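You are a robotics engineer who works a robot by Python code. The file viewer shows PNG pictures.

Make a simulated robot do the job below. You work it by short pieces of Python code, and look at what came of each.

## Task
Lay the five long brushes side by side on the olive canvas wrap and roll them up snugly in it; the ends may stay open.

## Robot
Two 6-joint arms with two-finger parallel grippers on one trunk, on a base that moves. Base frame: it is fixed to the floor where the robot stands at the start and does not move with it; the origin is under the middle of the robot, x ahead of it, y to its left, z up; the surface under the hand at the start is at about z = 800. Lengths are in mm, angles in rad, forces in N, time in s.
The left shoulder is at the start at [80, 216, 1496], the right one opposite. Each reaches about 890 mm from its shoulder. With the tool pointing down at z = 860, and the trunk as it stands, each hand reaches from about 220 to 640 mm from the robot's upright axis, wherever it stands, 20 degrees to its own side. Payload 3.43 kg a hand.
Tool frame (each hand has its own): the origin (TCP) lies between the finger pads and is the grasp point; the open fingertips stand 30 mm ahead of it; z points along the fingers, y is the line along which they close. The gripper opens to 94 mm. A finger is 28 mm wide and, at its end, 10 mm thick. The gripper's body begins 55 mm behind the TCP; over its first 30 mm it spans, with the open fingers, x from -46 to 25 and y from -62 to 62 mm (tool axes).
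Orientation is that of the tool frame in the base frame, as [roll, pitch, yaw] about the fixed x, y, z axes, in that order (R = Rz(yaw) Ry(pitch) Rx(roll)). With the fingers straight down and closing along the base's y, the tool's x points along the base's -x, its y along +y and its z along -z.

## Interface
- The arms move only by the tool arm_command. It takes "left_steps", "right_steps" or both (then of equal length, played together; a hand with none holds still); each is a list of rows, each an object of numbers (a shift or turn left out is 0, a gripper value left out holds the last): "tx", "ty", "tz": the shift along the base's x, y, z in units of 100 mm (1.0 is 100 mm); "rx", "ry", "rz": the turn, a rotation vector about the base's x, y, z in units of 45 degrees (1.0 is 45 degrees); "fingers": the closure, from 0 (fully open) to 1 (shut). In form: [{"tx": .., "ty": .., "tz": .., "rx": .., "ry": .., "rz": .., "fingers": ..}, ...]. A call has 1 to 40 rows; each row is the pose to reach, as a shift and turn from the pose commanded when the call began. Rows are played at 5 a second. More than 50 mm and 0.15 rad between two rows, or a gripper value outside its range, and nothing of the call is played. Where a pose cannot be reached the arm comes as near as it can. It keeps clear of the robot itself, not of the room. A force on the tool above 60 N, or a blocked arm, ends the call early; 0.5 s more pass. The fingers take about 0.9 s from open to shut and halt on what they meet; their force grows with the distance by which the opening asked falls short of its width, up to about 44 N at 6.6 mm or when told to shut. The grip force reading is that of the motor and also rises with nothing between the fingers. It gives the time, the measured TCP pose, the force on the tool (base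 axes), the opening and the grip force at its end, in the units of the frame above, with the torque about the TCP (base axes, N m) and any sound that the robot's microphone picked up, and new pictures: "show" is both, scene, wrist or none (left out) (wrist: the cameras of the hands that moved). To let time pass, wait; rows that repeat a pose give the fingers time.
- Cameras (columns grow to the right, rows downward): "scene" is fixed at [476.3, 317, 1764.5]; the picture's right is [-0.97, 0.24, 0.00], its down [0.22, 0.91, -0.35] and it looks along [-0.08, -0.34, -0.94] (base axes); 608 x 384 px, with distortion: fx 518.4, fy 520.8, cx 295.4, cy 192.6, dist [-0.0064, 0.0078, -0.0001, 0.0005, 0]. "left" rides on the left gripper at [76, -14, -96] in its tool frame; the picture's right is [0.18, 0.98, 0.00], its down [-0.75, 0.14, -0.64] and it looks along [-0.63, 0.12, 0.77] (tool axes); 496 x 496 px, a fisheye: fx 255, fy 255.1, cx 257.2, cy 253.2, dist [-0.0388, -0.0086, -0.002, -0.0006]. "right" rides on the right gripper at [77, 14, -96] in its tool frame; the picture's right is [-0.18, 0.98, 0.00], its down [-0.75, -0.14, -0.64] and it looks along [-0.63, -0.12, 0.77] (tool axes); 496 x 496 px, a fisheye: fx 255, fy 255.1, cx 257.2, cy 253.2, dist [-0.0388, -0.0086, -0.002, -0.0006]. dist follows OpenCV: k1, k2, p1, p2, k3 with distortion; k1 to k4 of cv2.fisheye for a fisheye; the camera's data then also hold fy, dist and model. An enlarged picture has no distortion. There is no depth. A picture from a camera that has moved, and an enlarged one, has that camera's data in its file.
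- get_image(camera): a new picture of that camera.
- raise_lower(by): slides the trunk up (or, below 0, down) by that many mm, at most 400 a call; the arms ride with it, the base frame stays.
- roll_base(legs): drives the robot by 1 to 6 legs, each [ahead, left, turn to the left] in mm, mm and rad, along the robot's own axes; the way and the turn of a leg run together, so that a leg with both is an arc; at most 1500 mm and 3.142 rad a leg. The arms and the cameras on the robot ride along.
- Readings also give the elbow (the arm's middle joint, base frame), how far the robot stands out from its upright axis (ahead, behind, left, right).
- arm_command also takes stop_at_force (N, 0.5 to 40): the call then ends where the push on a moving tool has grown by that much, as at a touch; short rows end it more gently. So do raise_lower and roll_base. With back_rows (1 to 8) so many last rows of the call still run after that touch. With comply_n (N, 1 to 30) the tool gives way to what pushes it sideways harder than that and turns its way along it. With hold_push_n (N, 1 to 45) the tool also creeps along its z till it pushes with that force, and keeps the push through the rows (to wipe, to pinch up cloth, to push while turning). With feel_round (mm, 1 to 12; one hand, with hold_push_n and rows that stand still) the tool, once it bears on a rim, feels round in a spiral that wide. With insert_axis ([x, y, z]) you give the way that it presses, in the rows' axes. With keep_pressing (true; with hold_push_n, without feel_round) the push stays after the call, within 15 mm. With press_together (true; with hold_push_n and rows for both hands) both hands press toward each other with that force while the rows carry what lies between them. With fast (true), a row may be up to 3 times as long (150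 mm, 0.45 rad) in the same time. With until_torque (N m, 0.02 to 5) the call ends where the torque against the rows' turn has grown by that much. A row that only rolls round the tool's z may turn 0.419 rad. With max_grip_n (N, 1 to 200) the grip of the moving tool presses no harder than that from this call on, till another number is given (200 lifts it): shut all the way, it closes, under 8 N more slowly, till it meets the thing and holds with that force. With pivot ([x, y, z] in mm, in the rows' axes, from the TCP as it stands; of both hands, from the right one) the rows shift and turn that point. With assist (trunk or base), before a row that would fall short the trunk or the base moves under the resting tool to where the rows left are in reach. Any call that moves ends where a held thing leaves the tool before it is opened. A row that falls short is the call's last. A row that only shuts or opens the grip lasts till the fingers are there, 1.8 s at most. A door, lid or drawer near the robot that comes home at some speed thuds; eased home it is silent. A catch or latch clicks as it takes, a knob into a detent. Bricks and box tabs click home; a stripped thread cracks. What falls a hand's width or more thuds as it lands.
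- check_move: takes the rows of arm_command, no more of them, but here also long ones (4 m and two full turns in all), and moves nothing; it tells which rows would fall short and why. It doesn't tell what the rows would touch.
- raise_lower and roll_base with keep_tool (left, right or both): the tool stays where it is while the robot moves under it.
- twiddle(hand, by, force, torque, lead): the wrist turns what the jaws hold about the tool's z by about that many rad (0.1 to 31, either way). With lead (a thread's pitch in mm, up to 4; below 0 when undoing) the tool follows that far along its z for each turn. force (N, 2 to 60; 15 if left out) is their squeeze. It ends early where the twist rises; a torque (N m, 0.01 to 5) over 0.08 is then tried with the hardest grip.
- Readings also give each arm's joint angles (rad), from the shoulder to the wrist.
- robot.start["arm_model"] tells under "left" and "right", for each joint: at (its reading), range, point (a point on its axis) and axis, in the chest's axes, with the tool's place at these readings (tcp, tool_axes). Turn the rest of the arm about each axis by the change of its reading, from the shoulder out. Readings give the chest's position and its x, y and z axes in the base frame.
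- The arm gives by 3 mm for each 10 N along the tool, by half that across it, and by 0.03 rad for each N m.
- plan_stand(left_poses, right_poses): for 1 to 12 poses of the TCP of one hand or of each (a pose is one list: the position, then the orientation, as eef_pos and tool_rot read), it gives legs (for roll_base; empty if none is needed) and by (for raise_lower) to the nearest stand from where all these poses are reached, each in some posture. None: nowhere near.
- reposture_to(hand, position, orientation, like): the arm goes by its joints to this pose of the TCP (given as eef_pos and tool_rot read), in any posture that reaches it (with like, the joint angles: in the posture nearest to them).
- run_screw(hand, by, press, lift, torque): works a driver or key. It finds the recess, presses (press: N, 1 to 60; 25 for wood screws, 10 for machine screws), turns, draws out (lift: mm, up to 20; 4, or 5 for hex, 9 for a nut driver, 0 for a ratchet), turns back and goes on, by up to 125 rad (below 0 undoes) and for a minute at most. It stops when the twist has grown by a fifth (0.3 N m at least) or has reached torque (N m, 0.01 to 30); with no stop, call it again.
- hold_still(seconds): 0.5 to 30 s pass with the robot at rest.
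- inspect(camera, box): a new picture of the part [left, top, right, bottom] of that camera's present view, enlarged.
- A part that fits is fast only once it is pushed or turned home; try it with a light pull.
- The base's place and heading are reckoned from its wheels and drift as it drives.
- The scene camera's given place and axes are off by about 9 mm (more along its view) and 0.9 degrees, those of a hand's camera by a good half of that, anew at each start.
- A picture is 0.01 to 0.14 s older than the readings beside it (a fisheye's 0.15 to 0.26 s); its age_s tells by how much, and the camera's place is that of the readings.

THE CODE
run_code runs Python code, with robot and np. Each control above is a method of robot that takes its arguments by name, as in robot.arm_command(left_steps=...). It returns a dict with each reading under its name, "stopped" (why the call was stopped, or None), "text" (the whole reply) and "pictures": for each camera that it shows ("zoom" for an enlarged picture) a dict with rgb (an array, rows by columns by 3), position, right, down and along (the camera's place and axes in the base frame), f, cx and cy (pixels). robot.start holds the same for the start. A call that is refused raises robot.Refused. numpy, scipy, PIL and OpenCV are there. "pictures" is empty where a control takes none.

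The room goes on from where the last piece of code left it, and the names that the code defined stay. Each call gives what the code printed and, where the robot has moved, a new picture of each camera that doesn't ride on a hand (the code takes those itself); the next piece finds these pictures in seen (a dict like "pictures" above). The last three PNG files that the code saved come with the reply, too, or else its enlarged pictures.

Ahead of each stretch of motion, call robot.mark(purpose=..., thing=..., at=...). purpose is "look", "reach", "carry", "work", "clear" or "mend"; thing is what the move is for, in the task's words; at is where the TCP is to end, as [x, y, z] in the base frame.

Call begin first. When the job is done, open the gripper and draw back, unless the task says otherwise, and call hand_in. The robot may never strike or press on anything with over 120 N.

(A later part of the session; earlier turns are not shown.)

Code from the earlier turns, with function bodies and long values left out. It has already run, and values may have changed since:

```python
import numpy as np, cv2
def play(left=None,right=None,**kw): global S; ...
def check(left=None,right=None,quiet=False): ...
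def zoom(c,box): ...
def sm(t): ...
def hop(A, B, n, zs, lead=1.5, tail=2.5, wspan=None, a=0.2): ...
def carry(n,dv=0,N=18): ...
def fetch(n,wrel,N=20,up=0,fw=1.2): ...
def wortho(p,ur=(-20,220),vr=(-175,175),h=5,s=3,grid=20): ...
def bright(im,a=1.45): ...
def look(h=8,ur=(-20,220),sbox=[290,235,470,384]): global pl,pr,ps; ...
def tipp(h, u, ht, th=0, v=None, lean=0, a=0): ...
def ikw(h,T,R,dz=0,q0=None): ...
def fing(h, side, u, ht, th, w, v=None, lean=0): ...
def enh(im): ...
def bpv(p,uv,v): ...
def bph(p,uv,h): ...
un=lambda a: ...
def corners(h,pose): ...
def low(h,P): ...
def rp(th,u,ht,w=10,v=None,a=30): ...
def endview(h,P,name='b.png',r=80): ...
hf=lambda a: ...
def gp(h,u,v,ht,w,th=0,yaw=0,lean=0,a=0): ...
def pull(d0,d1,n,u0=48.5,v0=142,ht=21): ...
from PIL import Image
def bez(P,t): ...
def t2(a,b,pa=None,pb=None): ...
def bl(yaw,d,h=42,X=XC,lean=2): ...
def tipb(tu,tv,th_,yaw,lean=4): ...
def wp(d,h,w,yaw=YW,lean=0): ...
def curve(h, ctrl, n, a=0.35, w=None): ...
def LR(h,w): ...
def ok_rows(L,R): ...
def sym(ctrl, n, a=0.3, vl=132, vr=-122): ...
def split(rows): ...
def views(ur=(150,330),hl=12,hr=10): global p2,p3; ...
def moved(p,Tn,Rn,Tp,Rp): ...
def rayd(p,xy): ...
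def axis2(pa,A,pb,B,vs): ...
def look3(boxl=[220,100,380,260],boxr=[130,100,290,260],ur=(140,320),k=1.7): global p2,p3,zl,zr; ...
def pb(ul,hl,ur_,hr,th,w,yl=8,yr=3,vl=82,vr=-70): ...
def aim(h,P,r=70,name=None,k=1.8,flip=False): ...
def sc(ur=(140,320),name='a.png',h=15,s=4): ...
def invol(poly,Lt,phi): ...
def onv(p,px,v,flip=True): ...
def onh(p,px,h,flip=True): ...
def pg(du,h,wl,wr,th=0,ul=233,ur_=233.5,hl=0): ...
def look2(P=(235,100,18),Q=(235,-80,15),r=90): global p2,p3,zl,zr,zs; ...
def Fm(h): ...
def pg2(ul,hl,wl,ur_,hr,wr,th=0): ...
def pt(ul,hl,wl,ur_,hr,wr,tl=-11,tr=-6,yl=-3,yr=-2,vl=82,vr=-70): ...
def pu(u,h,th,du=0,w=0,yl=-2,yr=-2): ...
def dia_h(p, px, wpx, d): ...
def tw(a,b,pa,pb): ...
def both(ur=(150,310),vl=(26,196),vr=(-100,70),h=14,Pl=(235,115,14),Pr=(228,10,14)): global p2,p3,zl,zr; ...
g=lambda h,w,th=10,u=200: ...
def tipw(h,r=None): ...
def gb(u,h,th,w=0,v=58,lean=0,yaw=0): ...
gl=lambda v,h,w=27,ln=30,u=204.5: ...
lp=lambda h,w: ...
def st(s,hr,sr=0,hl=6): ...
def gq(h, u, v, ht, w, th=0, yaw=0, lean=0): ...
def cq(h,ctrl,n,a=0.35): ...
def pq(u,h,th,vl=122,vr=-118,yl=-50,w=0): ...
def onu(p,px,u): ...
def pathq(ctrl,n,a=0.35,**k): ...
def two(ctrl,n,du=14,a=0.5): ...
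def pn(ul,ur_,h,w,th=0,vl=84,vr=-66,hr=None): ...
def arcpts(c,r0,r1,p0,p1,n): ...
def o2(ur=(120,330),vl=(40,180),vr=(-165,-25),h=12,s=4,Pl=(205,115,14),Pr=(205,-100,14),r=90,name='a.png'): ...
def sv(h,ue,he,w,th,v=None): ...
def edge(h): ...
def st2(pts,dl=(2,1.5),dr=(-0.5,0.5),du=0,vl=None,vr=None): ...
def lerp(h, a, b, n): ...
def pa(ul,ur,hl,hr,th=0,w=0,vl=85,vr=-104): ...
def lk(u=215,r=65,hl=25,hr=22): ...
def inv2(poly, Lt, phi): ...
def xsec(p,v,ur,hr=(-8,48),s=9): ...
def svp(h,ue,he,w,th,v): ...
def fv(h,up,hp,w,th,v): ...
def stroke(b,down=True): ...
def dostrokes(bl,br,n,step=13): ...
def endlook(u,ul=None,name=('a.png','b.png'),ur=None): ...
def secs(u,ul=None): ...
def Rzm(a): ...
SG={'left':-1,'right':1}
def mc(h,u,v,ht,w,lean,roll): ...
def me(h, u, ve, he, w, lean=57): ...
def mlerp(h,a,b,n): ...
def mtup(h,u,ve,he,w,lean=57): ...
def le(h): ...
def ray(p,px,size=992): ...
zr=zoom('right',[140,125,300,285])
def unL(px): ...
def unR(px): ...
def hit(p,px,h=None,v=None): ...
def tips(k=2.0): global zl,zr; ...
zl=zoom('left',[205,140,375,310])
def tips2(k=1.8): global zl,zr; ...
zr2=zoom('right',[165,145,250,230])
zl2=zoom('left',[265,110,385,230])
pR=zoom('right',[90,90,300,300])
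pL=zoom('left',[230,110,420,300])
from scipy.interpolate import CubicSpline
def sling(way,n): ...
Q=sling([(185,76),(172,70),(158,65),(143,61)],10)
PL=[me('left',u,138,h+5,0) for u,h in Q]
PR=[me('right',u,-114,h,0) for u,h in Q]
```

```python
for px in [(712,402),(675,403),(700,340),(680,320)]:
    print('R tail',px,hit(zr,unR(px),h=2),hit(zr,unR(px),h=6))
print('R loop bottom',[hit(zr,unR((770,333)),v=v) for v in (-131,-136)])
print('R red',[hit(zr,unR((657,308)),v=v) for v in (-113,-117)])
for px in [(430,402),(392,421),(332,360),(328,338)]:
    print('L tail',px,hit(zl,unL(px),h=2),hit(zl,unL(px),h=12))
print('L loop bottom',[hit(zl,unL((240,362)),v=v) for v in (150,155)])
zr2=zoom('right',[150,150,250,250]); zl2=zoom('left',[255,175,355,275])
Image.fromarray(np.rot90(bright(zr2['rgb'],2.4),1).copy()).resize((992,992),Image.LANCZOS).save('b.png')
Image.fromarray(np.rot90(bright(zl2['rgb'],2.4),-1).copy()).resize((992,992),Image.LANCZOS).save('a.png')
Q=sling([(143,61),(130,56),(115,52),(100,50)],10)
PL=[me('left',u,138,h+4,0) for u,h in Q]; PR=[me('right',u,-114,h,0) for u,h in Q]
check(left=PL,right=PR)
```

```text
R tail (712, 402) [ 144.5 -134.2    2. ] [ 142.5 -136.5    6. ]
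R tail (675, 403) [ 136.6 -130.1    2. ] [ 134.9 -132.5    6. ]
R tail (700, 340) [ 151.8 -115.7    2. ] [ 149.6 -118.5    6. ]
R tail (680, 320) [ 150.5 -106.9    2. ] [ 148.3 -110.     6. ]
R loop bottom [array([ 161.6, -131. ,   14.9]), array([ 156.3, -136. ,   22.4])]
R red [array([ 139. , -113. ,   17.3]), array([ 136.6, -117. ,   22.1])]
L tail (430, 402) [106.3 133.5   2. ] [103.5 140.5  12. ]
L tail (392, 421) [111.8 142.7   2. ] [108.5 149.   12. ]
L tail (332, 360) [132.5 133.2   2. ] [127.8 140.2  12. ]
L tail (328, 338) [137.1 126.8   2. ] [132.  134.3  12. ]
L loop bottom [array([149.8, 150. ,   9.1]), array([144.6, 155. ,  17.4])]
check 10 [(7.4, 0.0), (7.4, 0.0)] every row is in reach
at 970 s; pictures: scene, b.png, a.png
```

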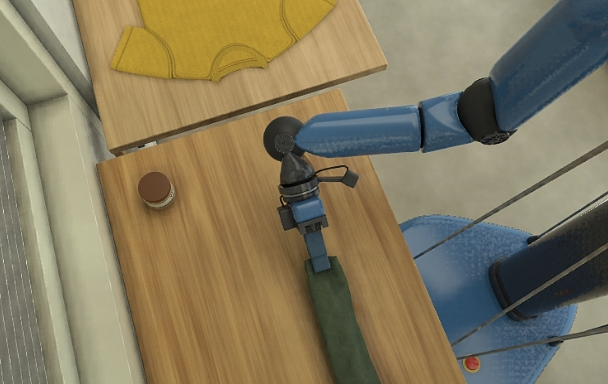

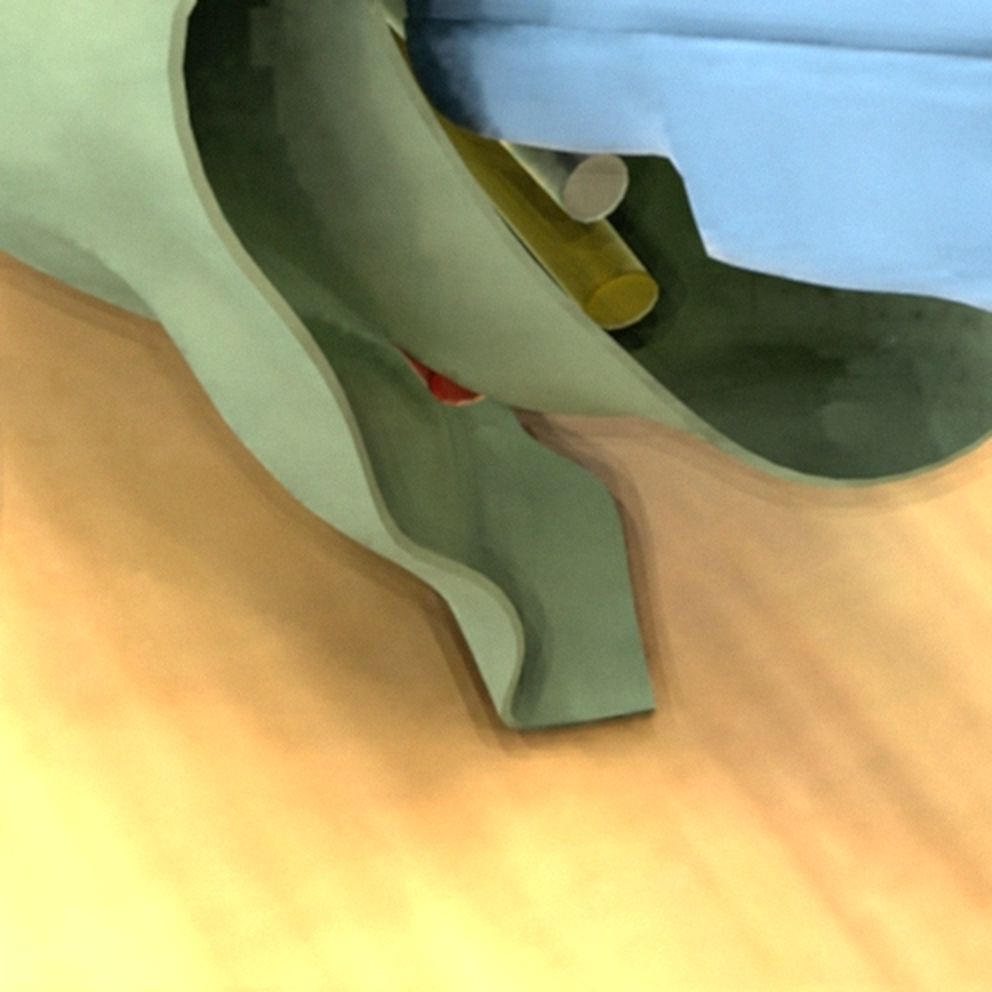

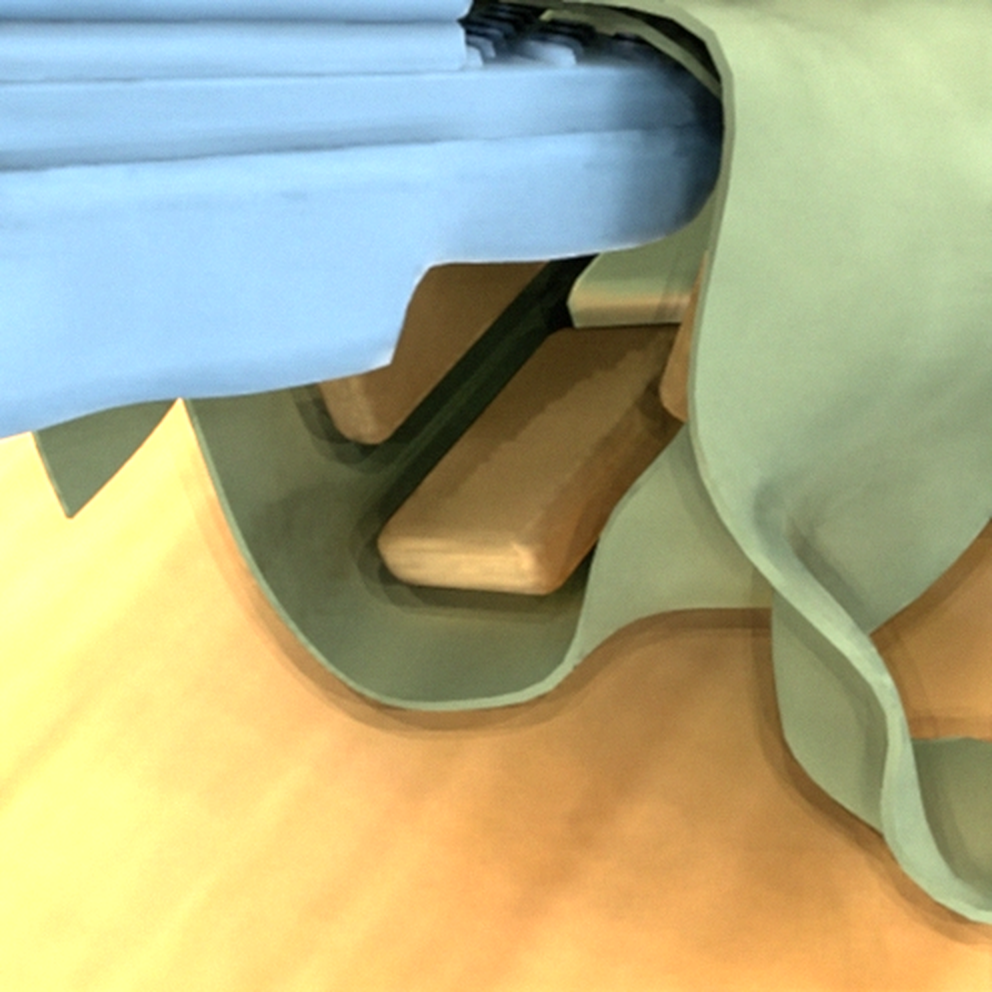

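```python
Q=sling([(143,61),(130,56),(115,52),(100,49)],10)
PL=[me('left',u,138,h+5-3*(i+1)/10,0) for i,(u,h) in enumerate(Q)]; PR=[me('right',u,-114,h,0) for u,h in Q]
robot.mark(purpose='work',thing='olive canvas wrap',at=[float(x) for x in PL[-1][0]])
if check(left=PL,right=PR):
    play(left=PL,right=PR)
    print(le('left'),le('right'))
    tips2(1.8)
    z=zoom('scene',[250,230,470,384])
    Image.fromarray(bright(wortho(z,ur=(20,210),vr=(-160,120),h=25,s=4))).save('c.png')
```

```text
check 10 [(7.5, 0.0), (7.4, 0.0)] every row is in reach
t 972.3 stopped: None chest z 1416.8
  left [339.2, 414.9, 864.6] err [-0.3 -1.3 -3.7] [-0.004 -0.003 -0.001] w 2.7 gf 7.2 F [-0.6, -0.5, -0.4] q [0.34, -0.02, 0.0, 1.46, 0.95, -1.78, -0.3]
  right [362.0, 113.7, 866.5] err [-0.2 -1.   0.2] [0.002 0.    0.004] w 2.3 gf 43.9 F [-0.2, -0.4, 0.2] q [0.3, -0.03, 0.0, 1.48, 0.95, -1.76, -0.28]
  | left joints allow a turn about the tool's z of: [2.618, -3.316]
  | right joints allow a turn about the tool's z of: [3.142, -2.618]
[ 99.6 137.4  46.2] [  99.7 -115.6   48.2]
at 972 s; pictures: scene, a.png, b.png, c.png
```

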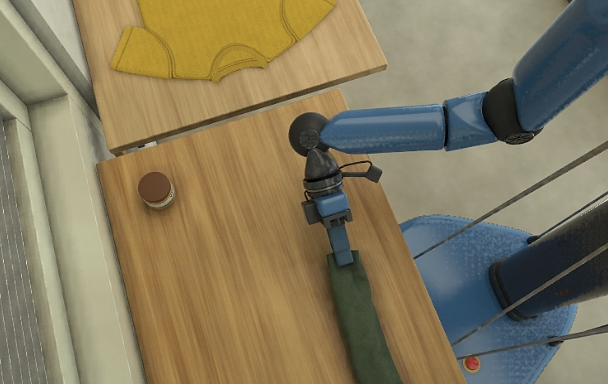

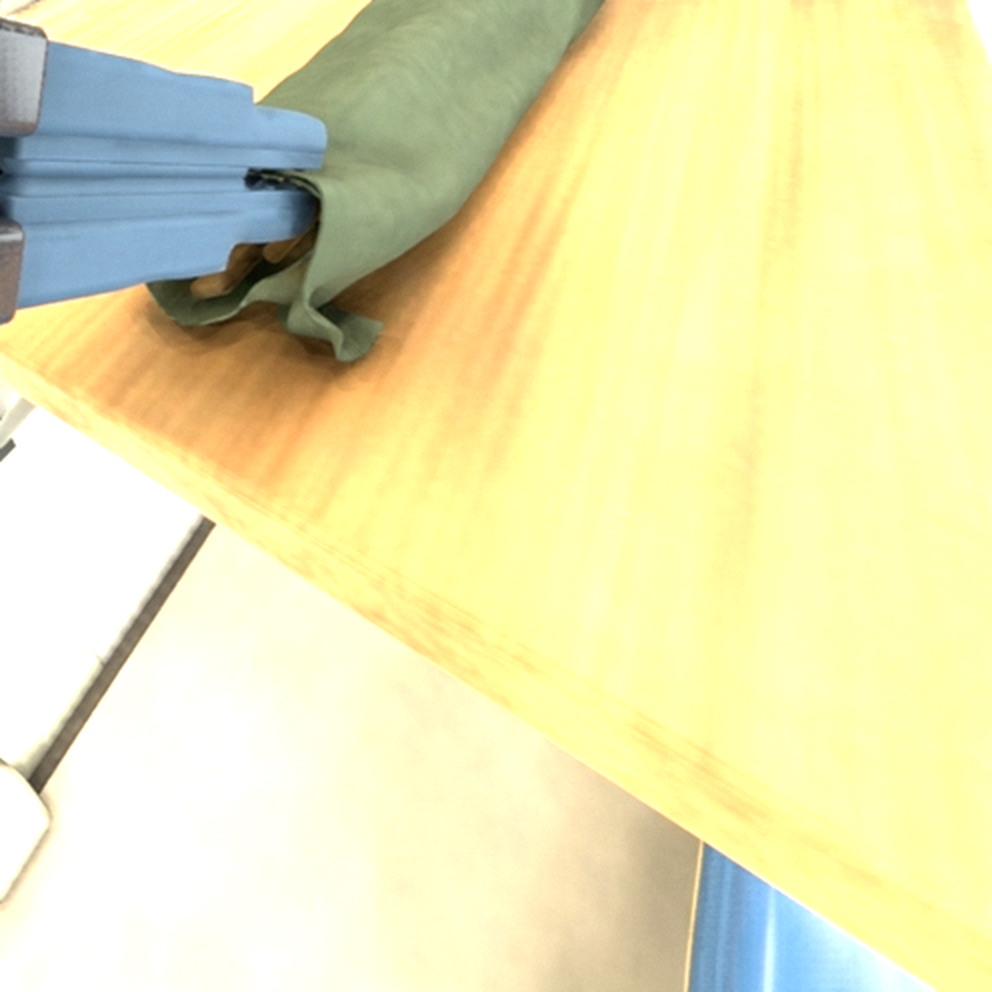

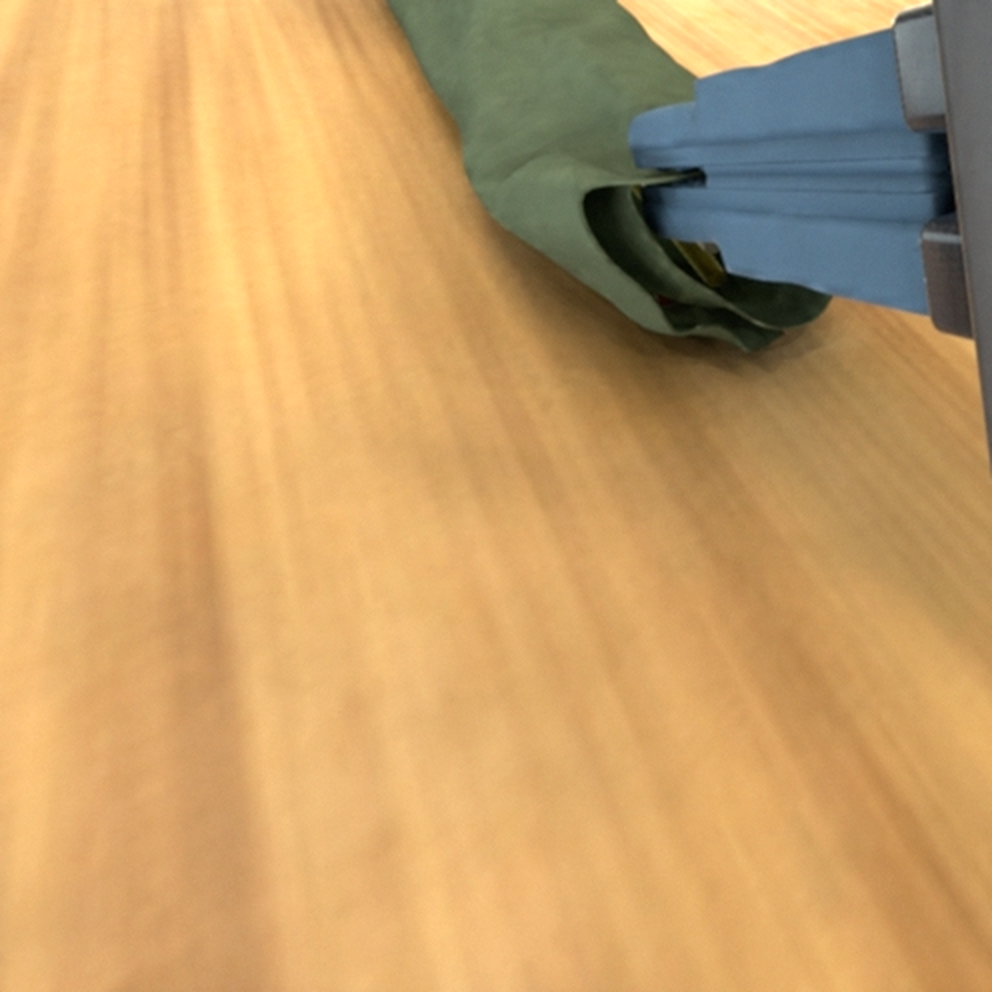

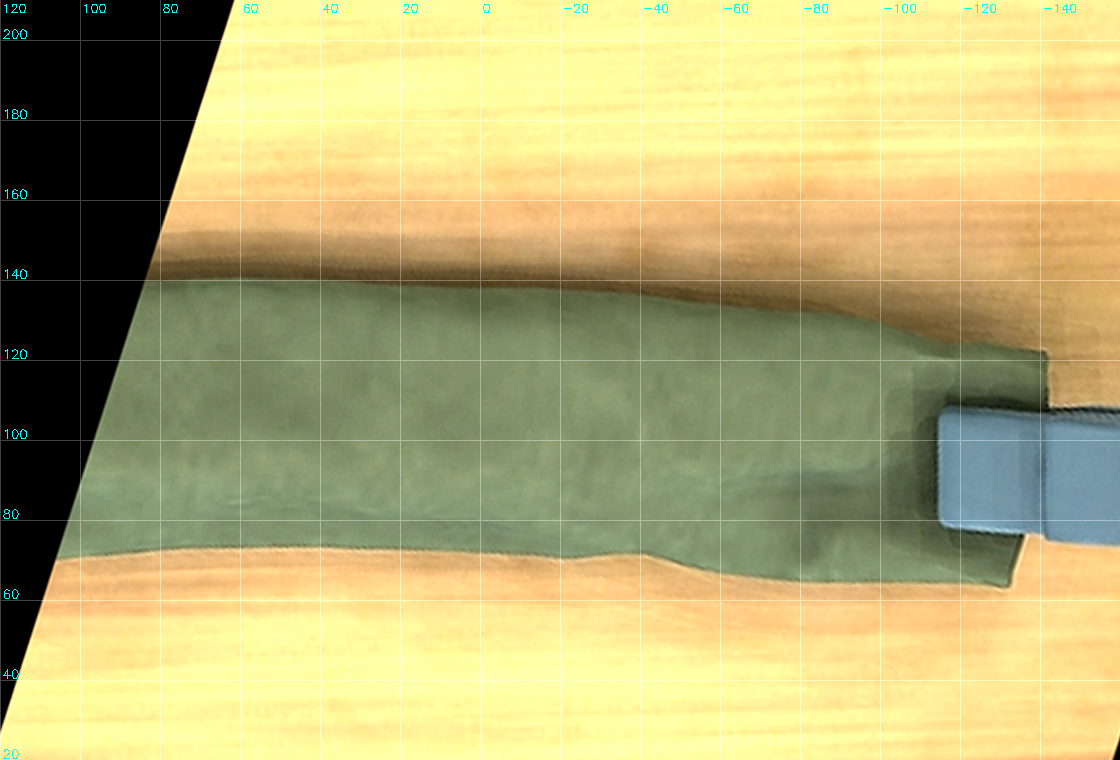

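```python
PL=[me('left',100+2*t,138,51-13*t,0) for t in (.15,.4,.65,.85,1)]; PR=[me('right',100+3*t,-114,49-16*t,0) for t in (.15,.4,.65,.85,1)]
robot.mark(purpose='work',thing='olive canvas wrap',at=[float(x) for x in PL[-1][0]])
if check(left=PL,right=PR):
    play(left=PL,right=PR,stop_at_force=3)
    print(le('left'),le('right'))
    zl=zoom('left',[215,130,375,290]); zr=zoom('right',[140,120,300,280])
    Image.fromarray(np.rot90(bright(zl['rgb'],2),-1).copy()).resize((992,992),Image.LANCZOS).save('a.png')
    Image.fromarray(np.rot90(bright(zr['rgb'],2),1).copy()).resize((992,992),Image.LANCZOS).save('b.png')
    z=zoom('scene',[250,230,470,384])
    Image.fromarray(bright(wortho(z,ur=(20,210),vr=(-160,120),h=20,s=4))).save('c.png')
```

```text
check 5 [(3.3, 0.0), (4.1, 0.0)] every row is in reach
t 973.9 stopped: None chest z 1416.8
  left [341.4, 417.6, 852.9] err [-0.1  1.3 -2.4] [-0.006 -0.003 -0.001] w 2.7 gf 7.2 F [0.1, 1.0, 0.4] q [0.34, 0.0, 0.0, 1.4, 0.94, -1.76, -0.34]
  right [365.2, 114.3, 849.3] err [ 0.1 -0.7 -1. ] [ 0.002 -0.002  0.004] w 2.3 gf 44.4 F [0.3, 0.2, -0.5] q [0.3, -0.01, 0.0, 1.4, 0.95, -1.72, -0.32]
  | left joints allow a turn about the tool's z of: [2.618, -3.316]
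  | right joints allow a turn about the tool's z of: [3.316, -2.618]
[102.  139.9  34.6] [ 103.  -115.3   31. ]
at 975 s; pictures: scene, a.png, b.png, c.png
```

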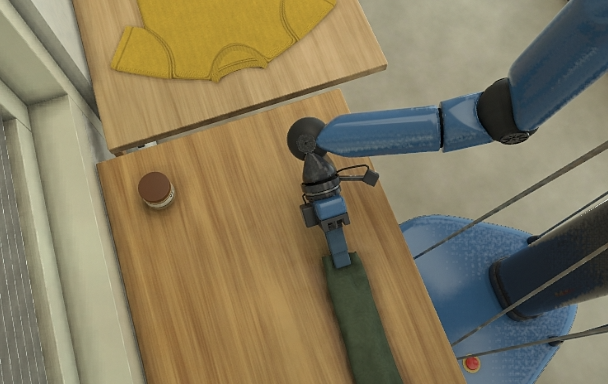

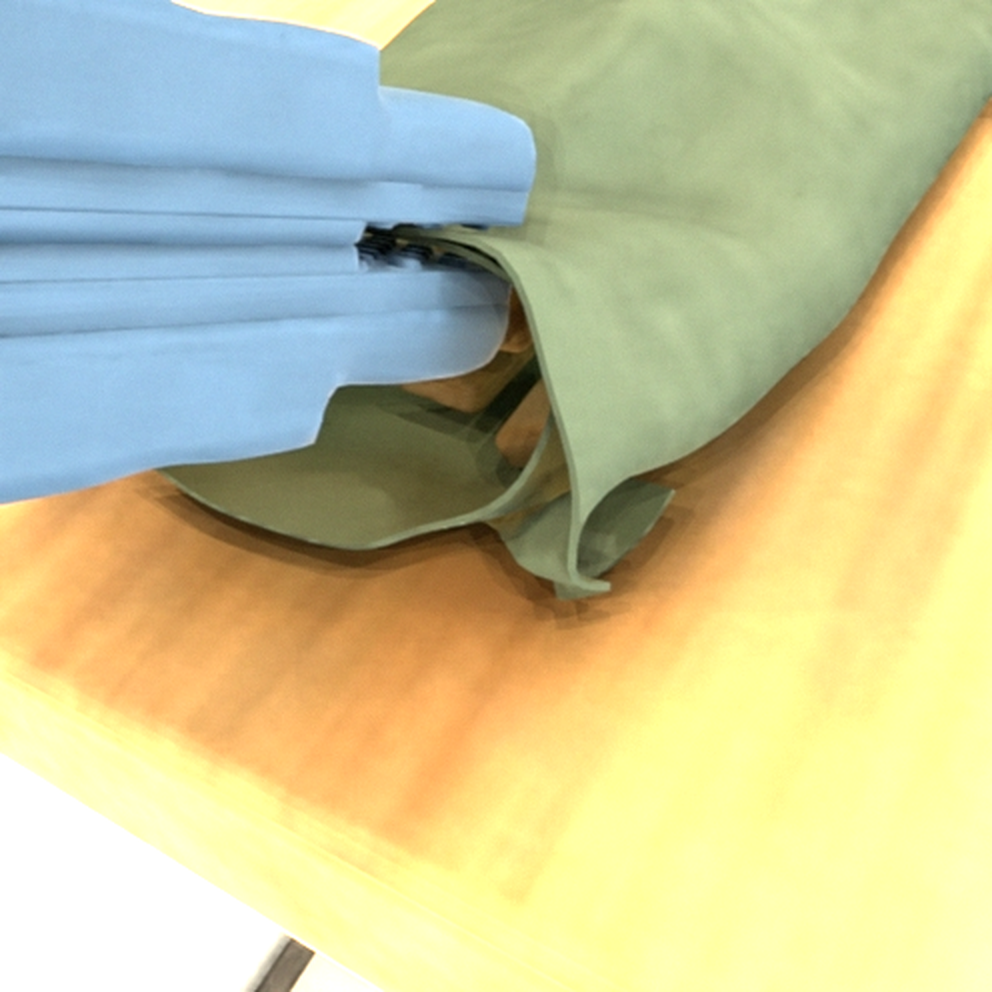

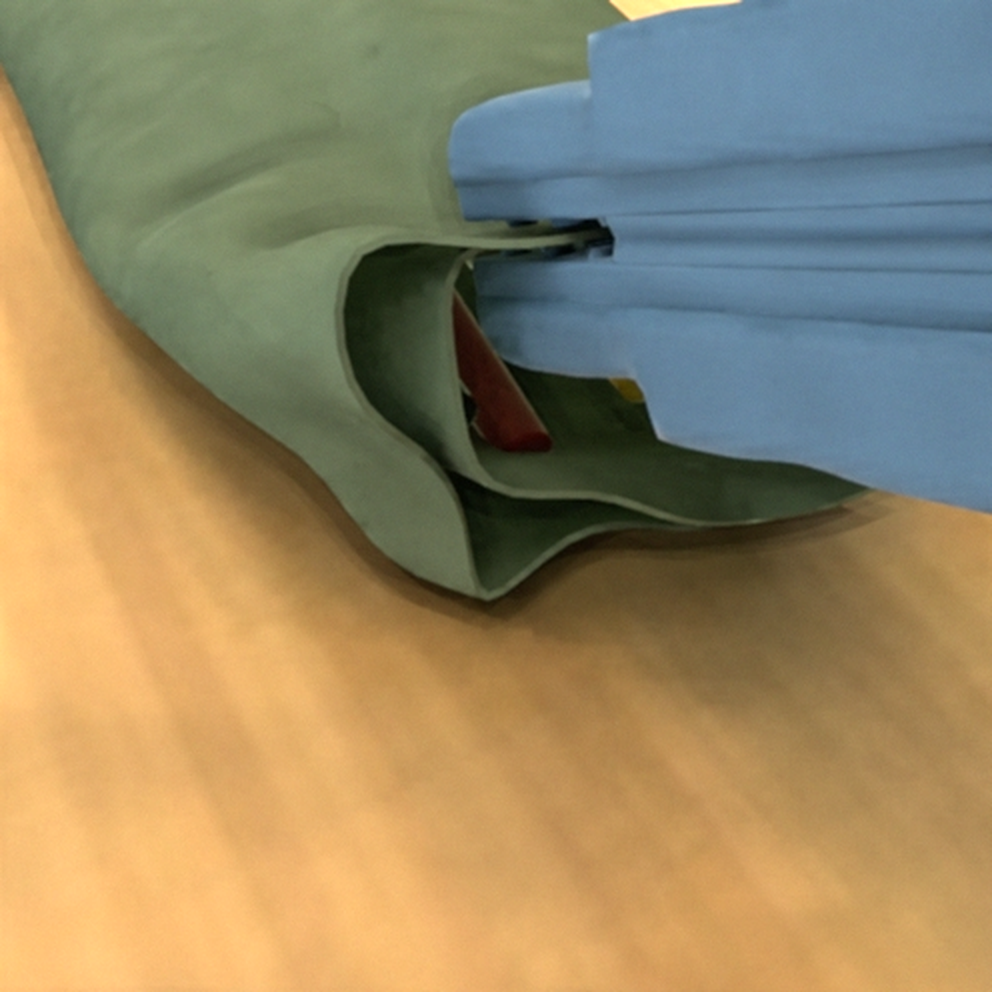

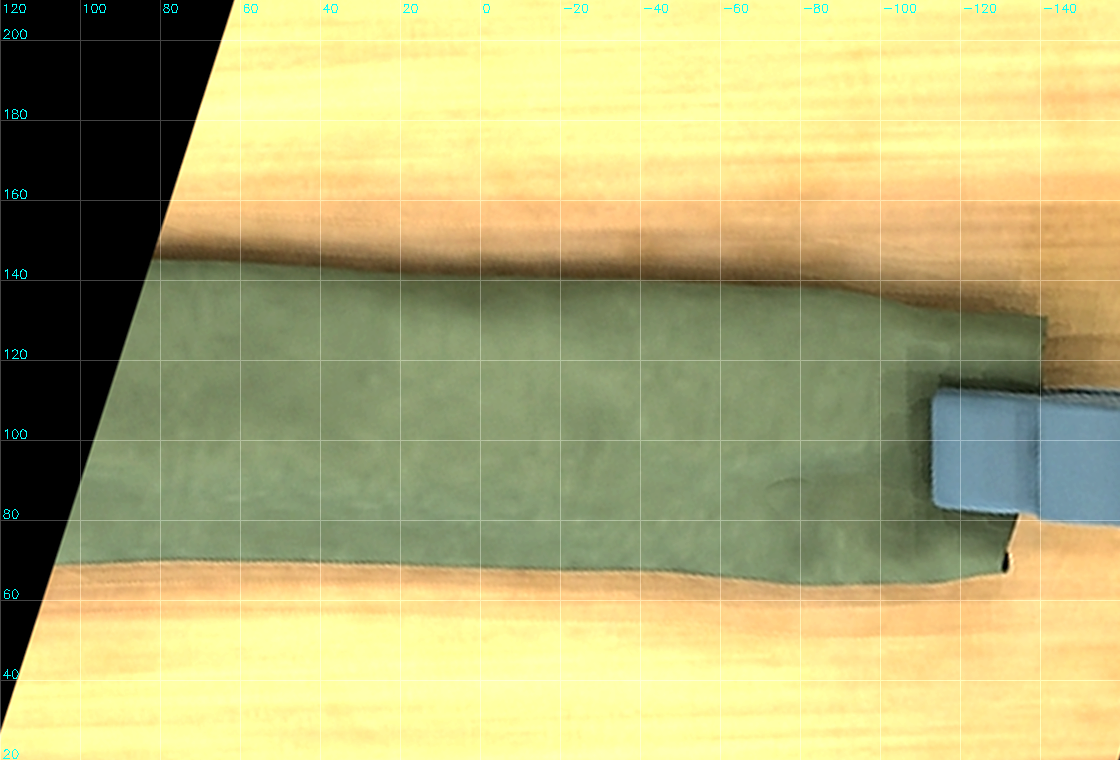

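```python
print('SG',SG)
for nm,px in [('red',(525,440)),('black',(468,410)),('yellow',(628,390))]:
    print(nm,[hit(zr,unR(px),v=v) for v in (-113,-117)])
for nm,px in [('h1',(515,450)),('h2',(470,405)),('h3',(517,340))]:
    print(nm,[hit(zl,unL(px),v=v) for v in (138,143)])
```

```text
SG {'left': -1, 'right': 1}
red [array([ 100.7, -113. ,    1.7]), array([  98.2, -117. ,    6. ])]
black [array([  93.3, -113. ,    8.8]), array([  91.1, -117. ,   12.8])]
yellow [array([ 113.7, -113. ,    4.7]), array([ 110.7, -117. ,    8.8])]
h1 [array([ 89.3, 138. ,  11. ]), array([ 85.9, 143. ,  16.5])]
h2 [array([ 94.1, 138. ,  15.6]), array([ 90.4, 143. ,  20.9])]
h3 [array([ 87.2, 138. ,  26.5]), array([ 83.9, 143. ,  31.1])]
at 975 s; pictures: none, as the robot has not moved
```

```python
Q=sling([(102.5,33),(104,60),(108,90),(121,112),(146,110),(180,91),(212,70),(234,54),(246,34)],34)
PL=[me('left',u,138,h+4,0) for u,h in Q]; PR=[me('right',u,-114,h,0) for u,h in Q]
print(np.round(Q).tolist())
robot.mark(purpose='mend',thing='olive canvas wrap',at=[float(x) for x in PL[-1][0]])
if check(left=PL,right=PR):
    play(left=PL,right=PR)
    print(le('left'),le('right'))
    tips2(1.6)
    z=zoom('scene',[200,230,420,384])
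    Image.fromarray(bright(wortho(z,ur=(110,300),vr=(-160,100),h=15,s=4))).save('c.png')
```

```text
[[103.0, 35.0], [103.0, 37.0], [103.0, 40.0], [103.0, 43.0], [103.0, 47.0], [103.0, 51.0], [104.0, 56.0], [104.0, 62.0], [105.0, 69.0], [105.0, 77.0], [107.0, 85.0], [110.0, 95.0], [114.0, 105.0], [121.0, 112.0], [132.0, 114.0], [144.0, 111.0], [156.0, 106.0], [166.0, 100.0], [175.0, 94.0], [185.0, 88.0], [193.0, 82.0], [202.0, 76.0], [210.0, 71.0], [218.0, 67.0], [224.0, 62.0], [230.0, 58.0], [234.0, 54.0], [237.0, 50.0], [240.0, 46.0], [241.0, 43.0], [243.0, 40.0], [244.0, 38.0], [245.0, 36.0], [246.0, 34.0]]
check 34 [(12.5, 0.0), (12.5, 0.0)] every row is in reach
t 982.9 stopped: None chest z 1416.8
  left [485.5, 426.6, 853.4] err [ 0.4 -0.5 -1.9] [-0.006 -0.003 -0.001] w 2.7 gf 7.3 F [0.2, -0.1, 1.1] q [0.24, 0.47, 0.0, 0.75, 0.96, -1.57, -0.43]
  right [508.9, 124.6, 849.4] err [ 1.2 -1.1 -1.9] [ 0.01  -0.     0.005] w 2.3 gf 44.2 F [0.5, 0.6, -0.9] q [0.22, 0.47, 0.0, 0.74, 0.97, -1.55, -0.43]
  | left joints allow a turn about the tool's z of: [2.443, -3.316]
  | right joints allow a turn about the tool's z of: [3.316, -2.443]
[246.4 138.1  35.1] [ 247.  -115.6   31.3]
at 984 s; pictures: scene, a.png, b.png, c.png
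```

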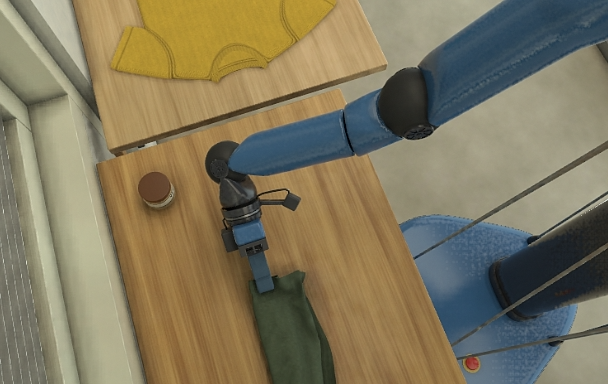

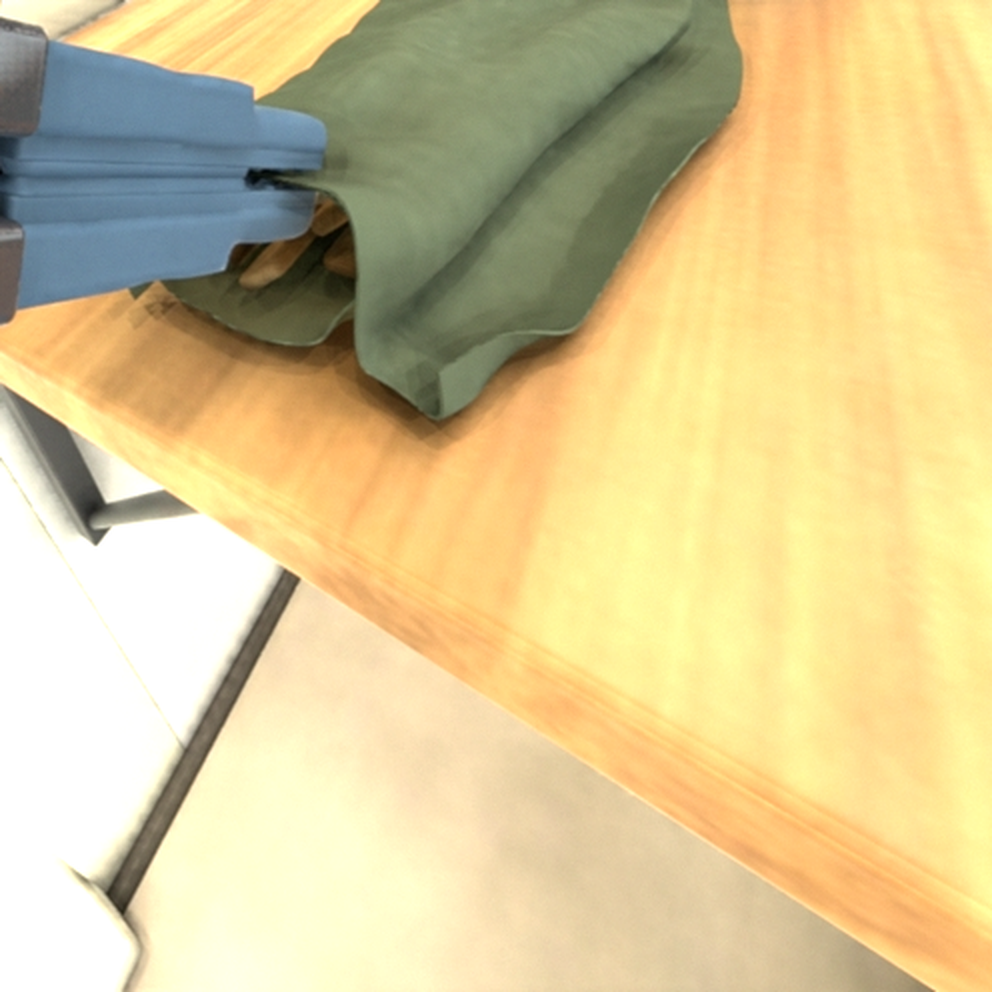

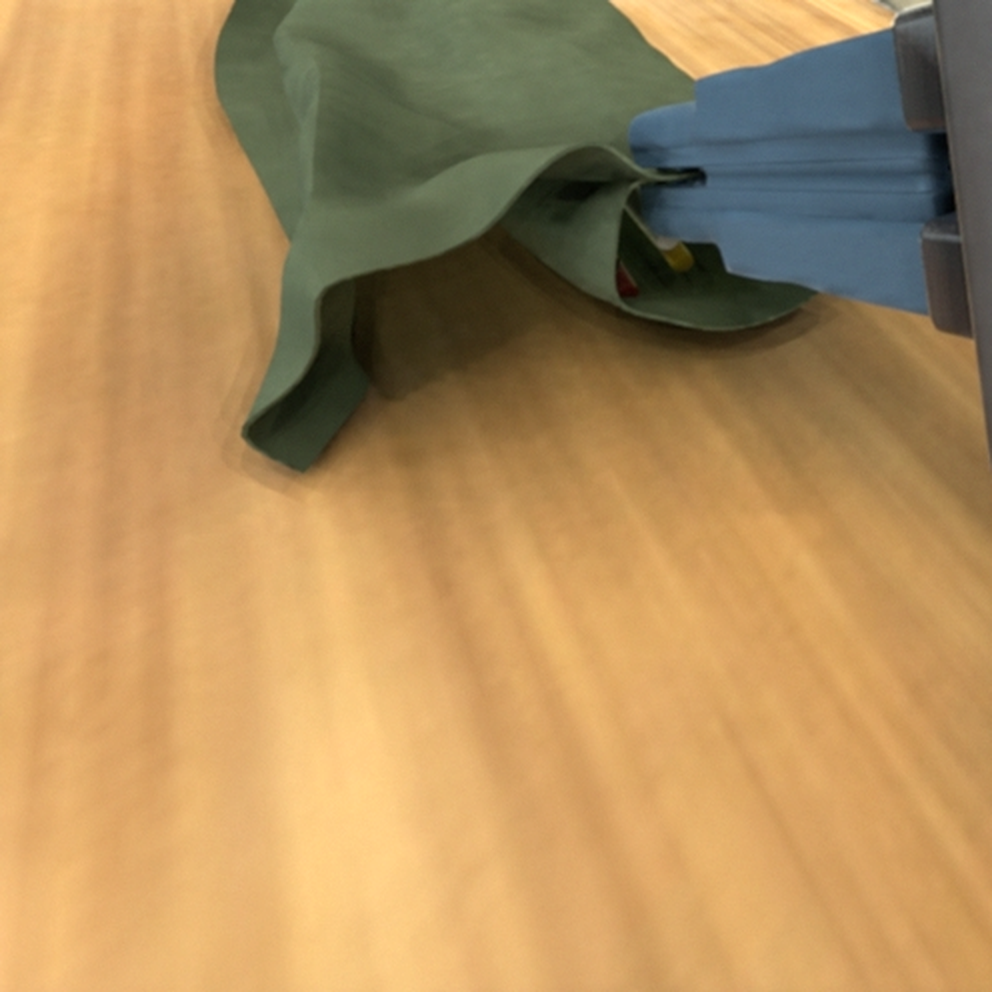

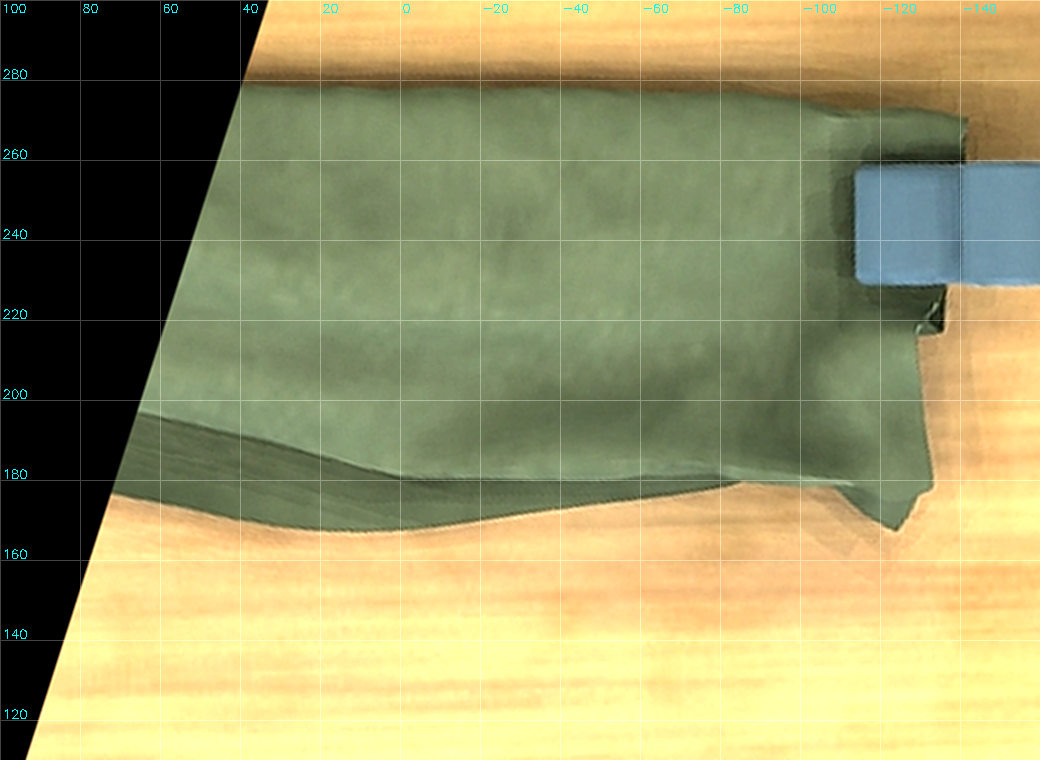

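```python
Q=sling([(246,34),(252,46),(266,53),(284,50),(296,42),(302,33)],16)
PL=[me('left',u,138,h+4,0) for u,h in Q]; PR=[me('right',u,-114,h,0) for u,h in Q]
robot.mark(purpose='mend',thing='olive canvas wrap',at=[float(x) for x in PL[-1][0]])
if check(left=PL,right=PR):
    play(left=PL,right=PR)
    print(le('left'),le('right'))
    tips2(1.6)
    z=zoom('scene',[170,230,390,384])
    Image.fromarray(bright(wortho(z,ur=(160,350),vr=(-160,100),h=15,s=4))).save('c.png')
```

```text
check 16 [(7.7, 0.0), (7.7, 0.0)] left hand would fall short: row 11, 12, 13, 14, 15, 16 (row 11: the arm is stretched; short by 5.0 mm and 0.0 rad; the last pose is in reach with the trunk moved by -150.0 mm; with assist the robot looks for a place from which the rows are in reach)
right hand would fall short: row 11, 12, 13, 14, 15, 16 (row 11: the arm is stretched; short by 4.0 mm and 0.0 rad; the last pose is in reach with the trunk moved by -150.0 mm; with assist the robot looks for a place from which the rows are in reach)
at 984 s; pictures: scene
```

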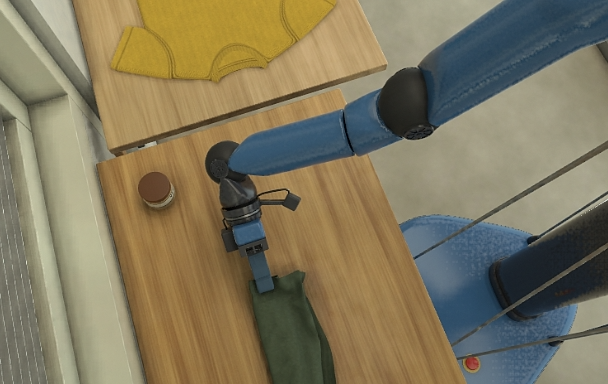

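```python
for ue in (284,282,280,277):
    Q=sling([(246,34),(251,45),(261,51),(ue-8,47),(ue,37)],14)
    PL=[me('left',u,138,h+4,0) for u,h in Q]; PR=[me('right',u,-114,h,0) for u,h in Q]
    if check(left=PL,right=PR,quiet=True): break
print(ue)
robot.mark(purpose='mend',thing='olive canvas wrap',at=[float(x) for x in PL[-1][0]])
if check(left=PL,right=PR):
    play(left=PL,right=PR)
    print(le('left'),le('right'))
    tips2(1.6)
    z=zoom('scene',[170,230,390,384])
    Image.fromarray(bright(wortho(z,ur=(150,340),vr=(-160,100),h=15,s=4))).save('c.png')
```

```text
284
check 14 [(6.4, 0.0), (6.4, 0.0)] every row is in reach
t 986.7 stopped: None chest z 1416.3
  left [522.1, 430.0, 856.6] err [-0.9  0.  -1.7] [-0.005 -0.005 -0.001] w 2.7 gf 6.5 F [0.1, -0.5, 0.3] q [0.22, 0.77, 0.0, 0.19, 0.98, -1.41, -0.64]
  right [544.4, 127.1, 854.3] err [-1.2 -1.4 -0. ] [0.006 0.001 0.003] w 2.3 gf 43.8 F [-0.4, 1.0, 0.0] q [0.2, 0.75, 0.0, 0.21, 0.99, -1.4, -0.62]
  | right hand out of reach, approached as far as the arm can: row 14 (row 14: the arm is stretched; short by 3.0 mm and 0.0 rad)
  | left joints allow a turn about the tool's z of: [0.0, 0.0]
  | right joints allow a turn about the tool's z of: [3.665, -2.443]
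[283.2 138.7  38.3] [ 282.6 -115.9   36.1]
at 987 s; pictures: scene, a.png, b.png, c.png
```

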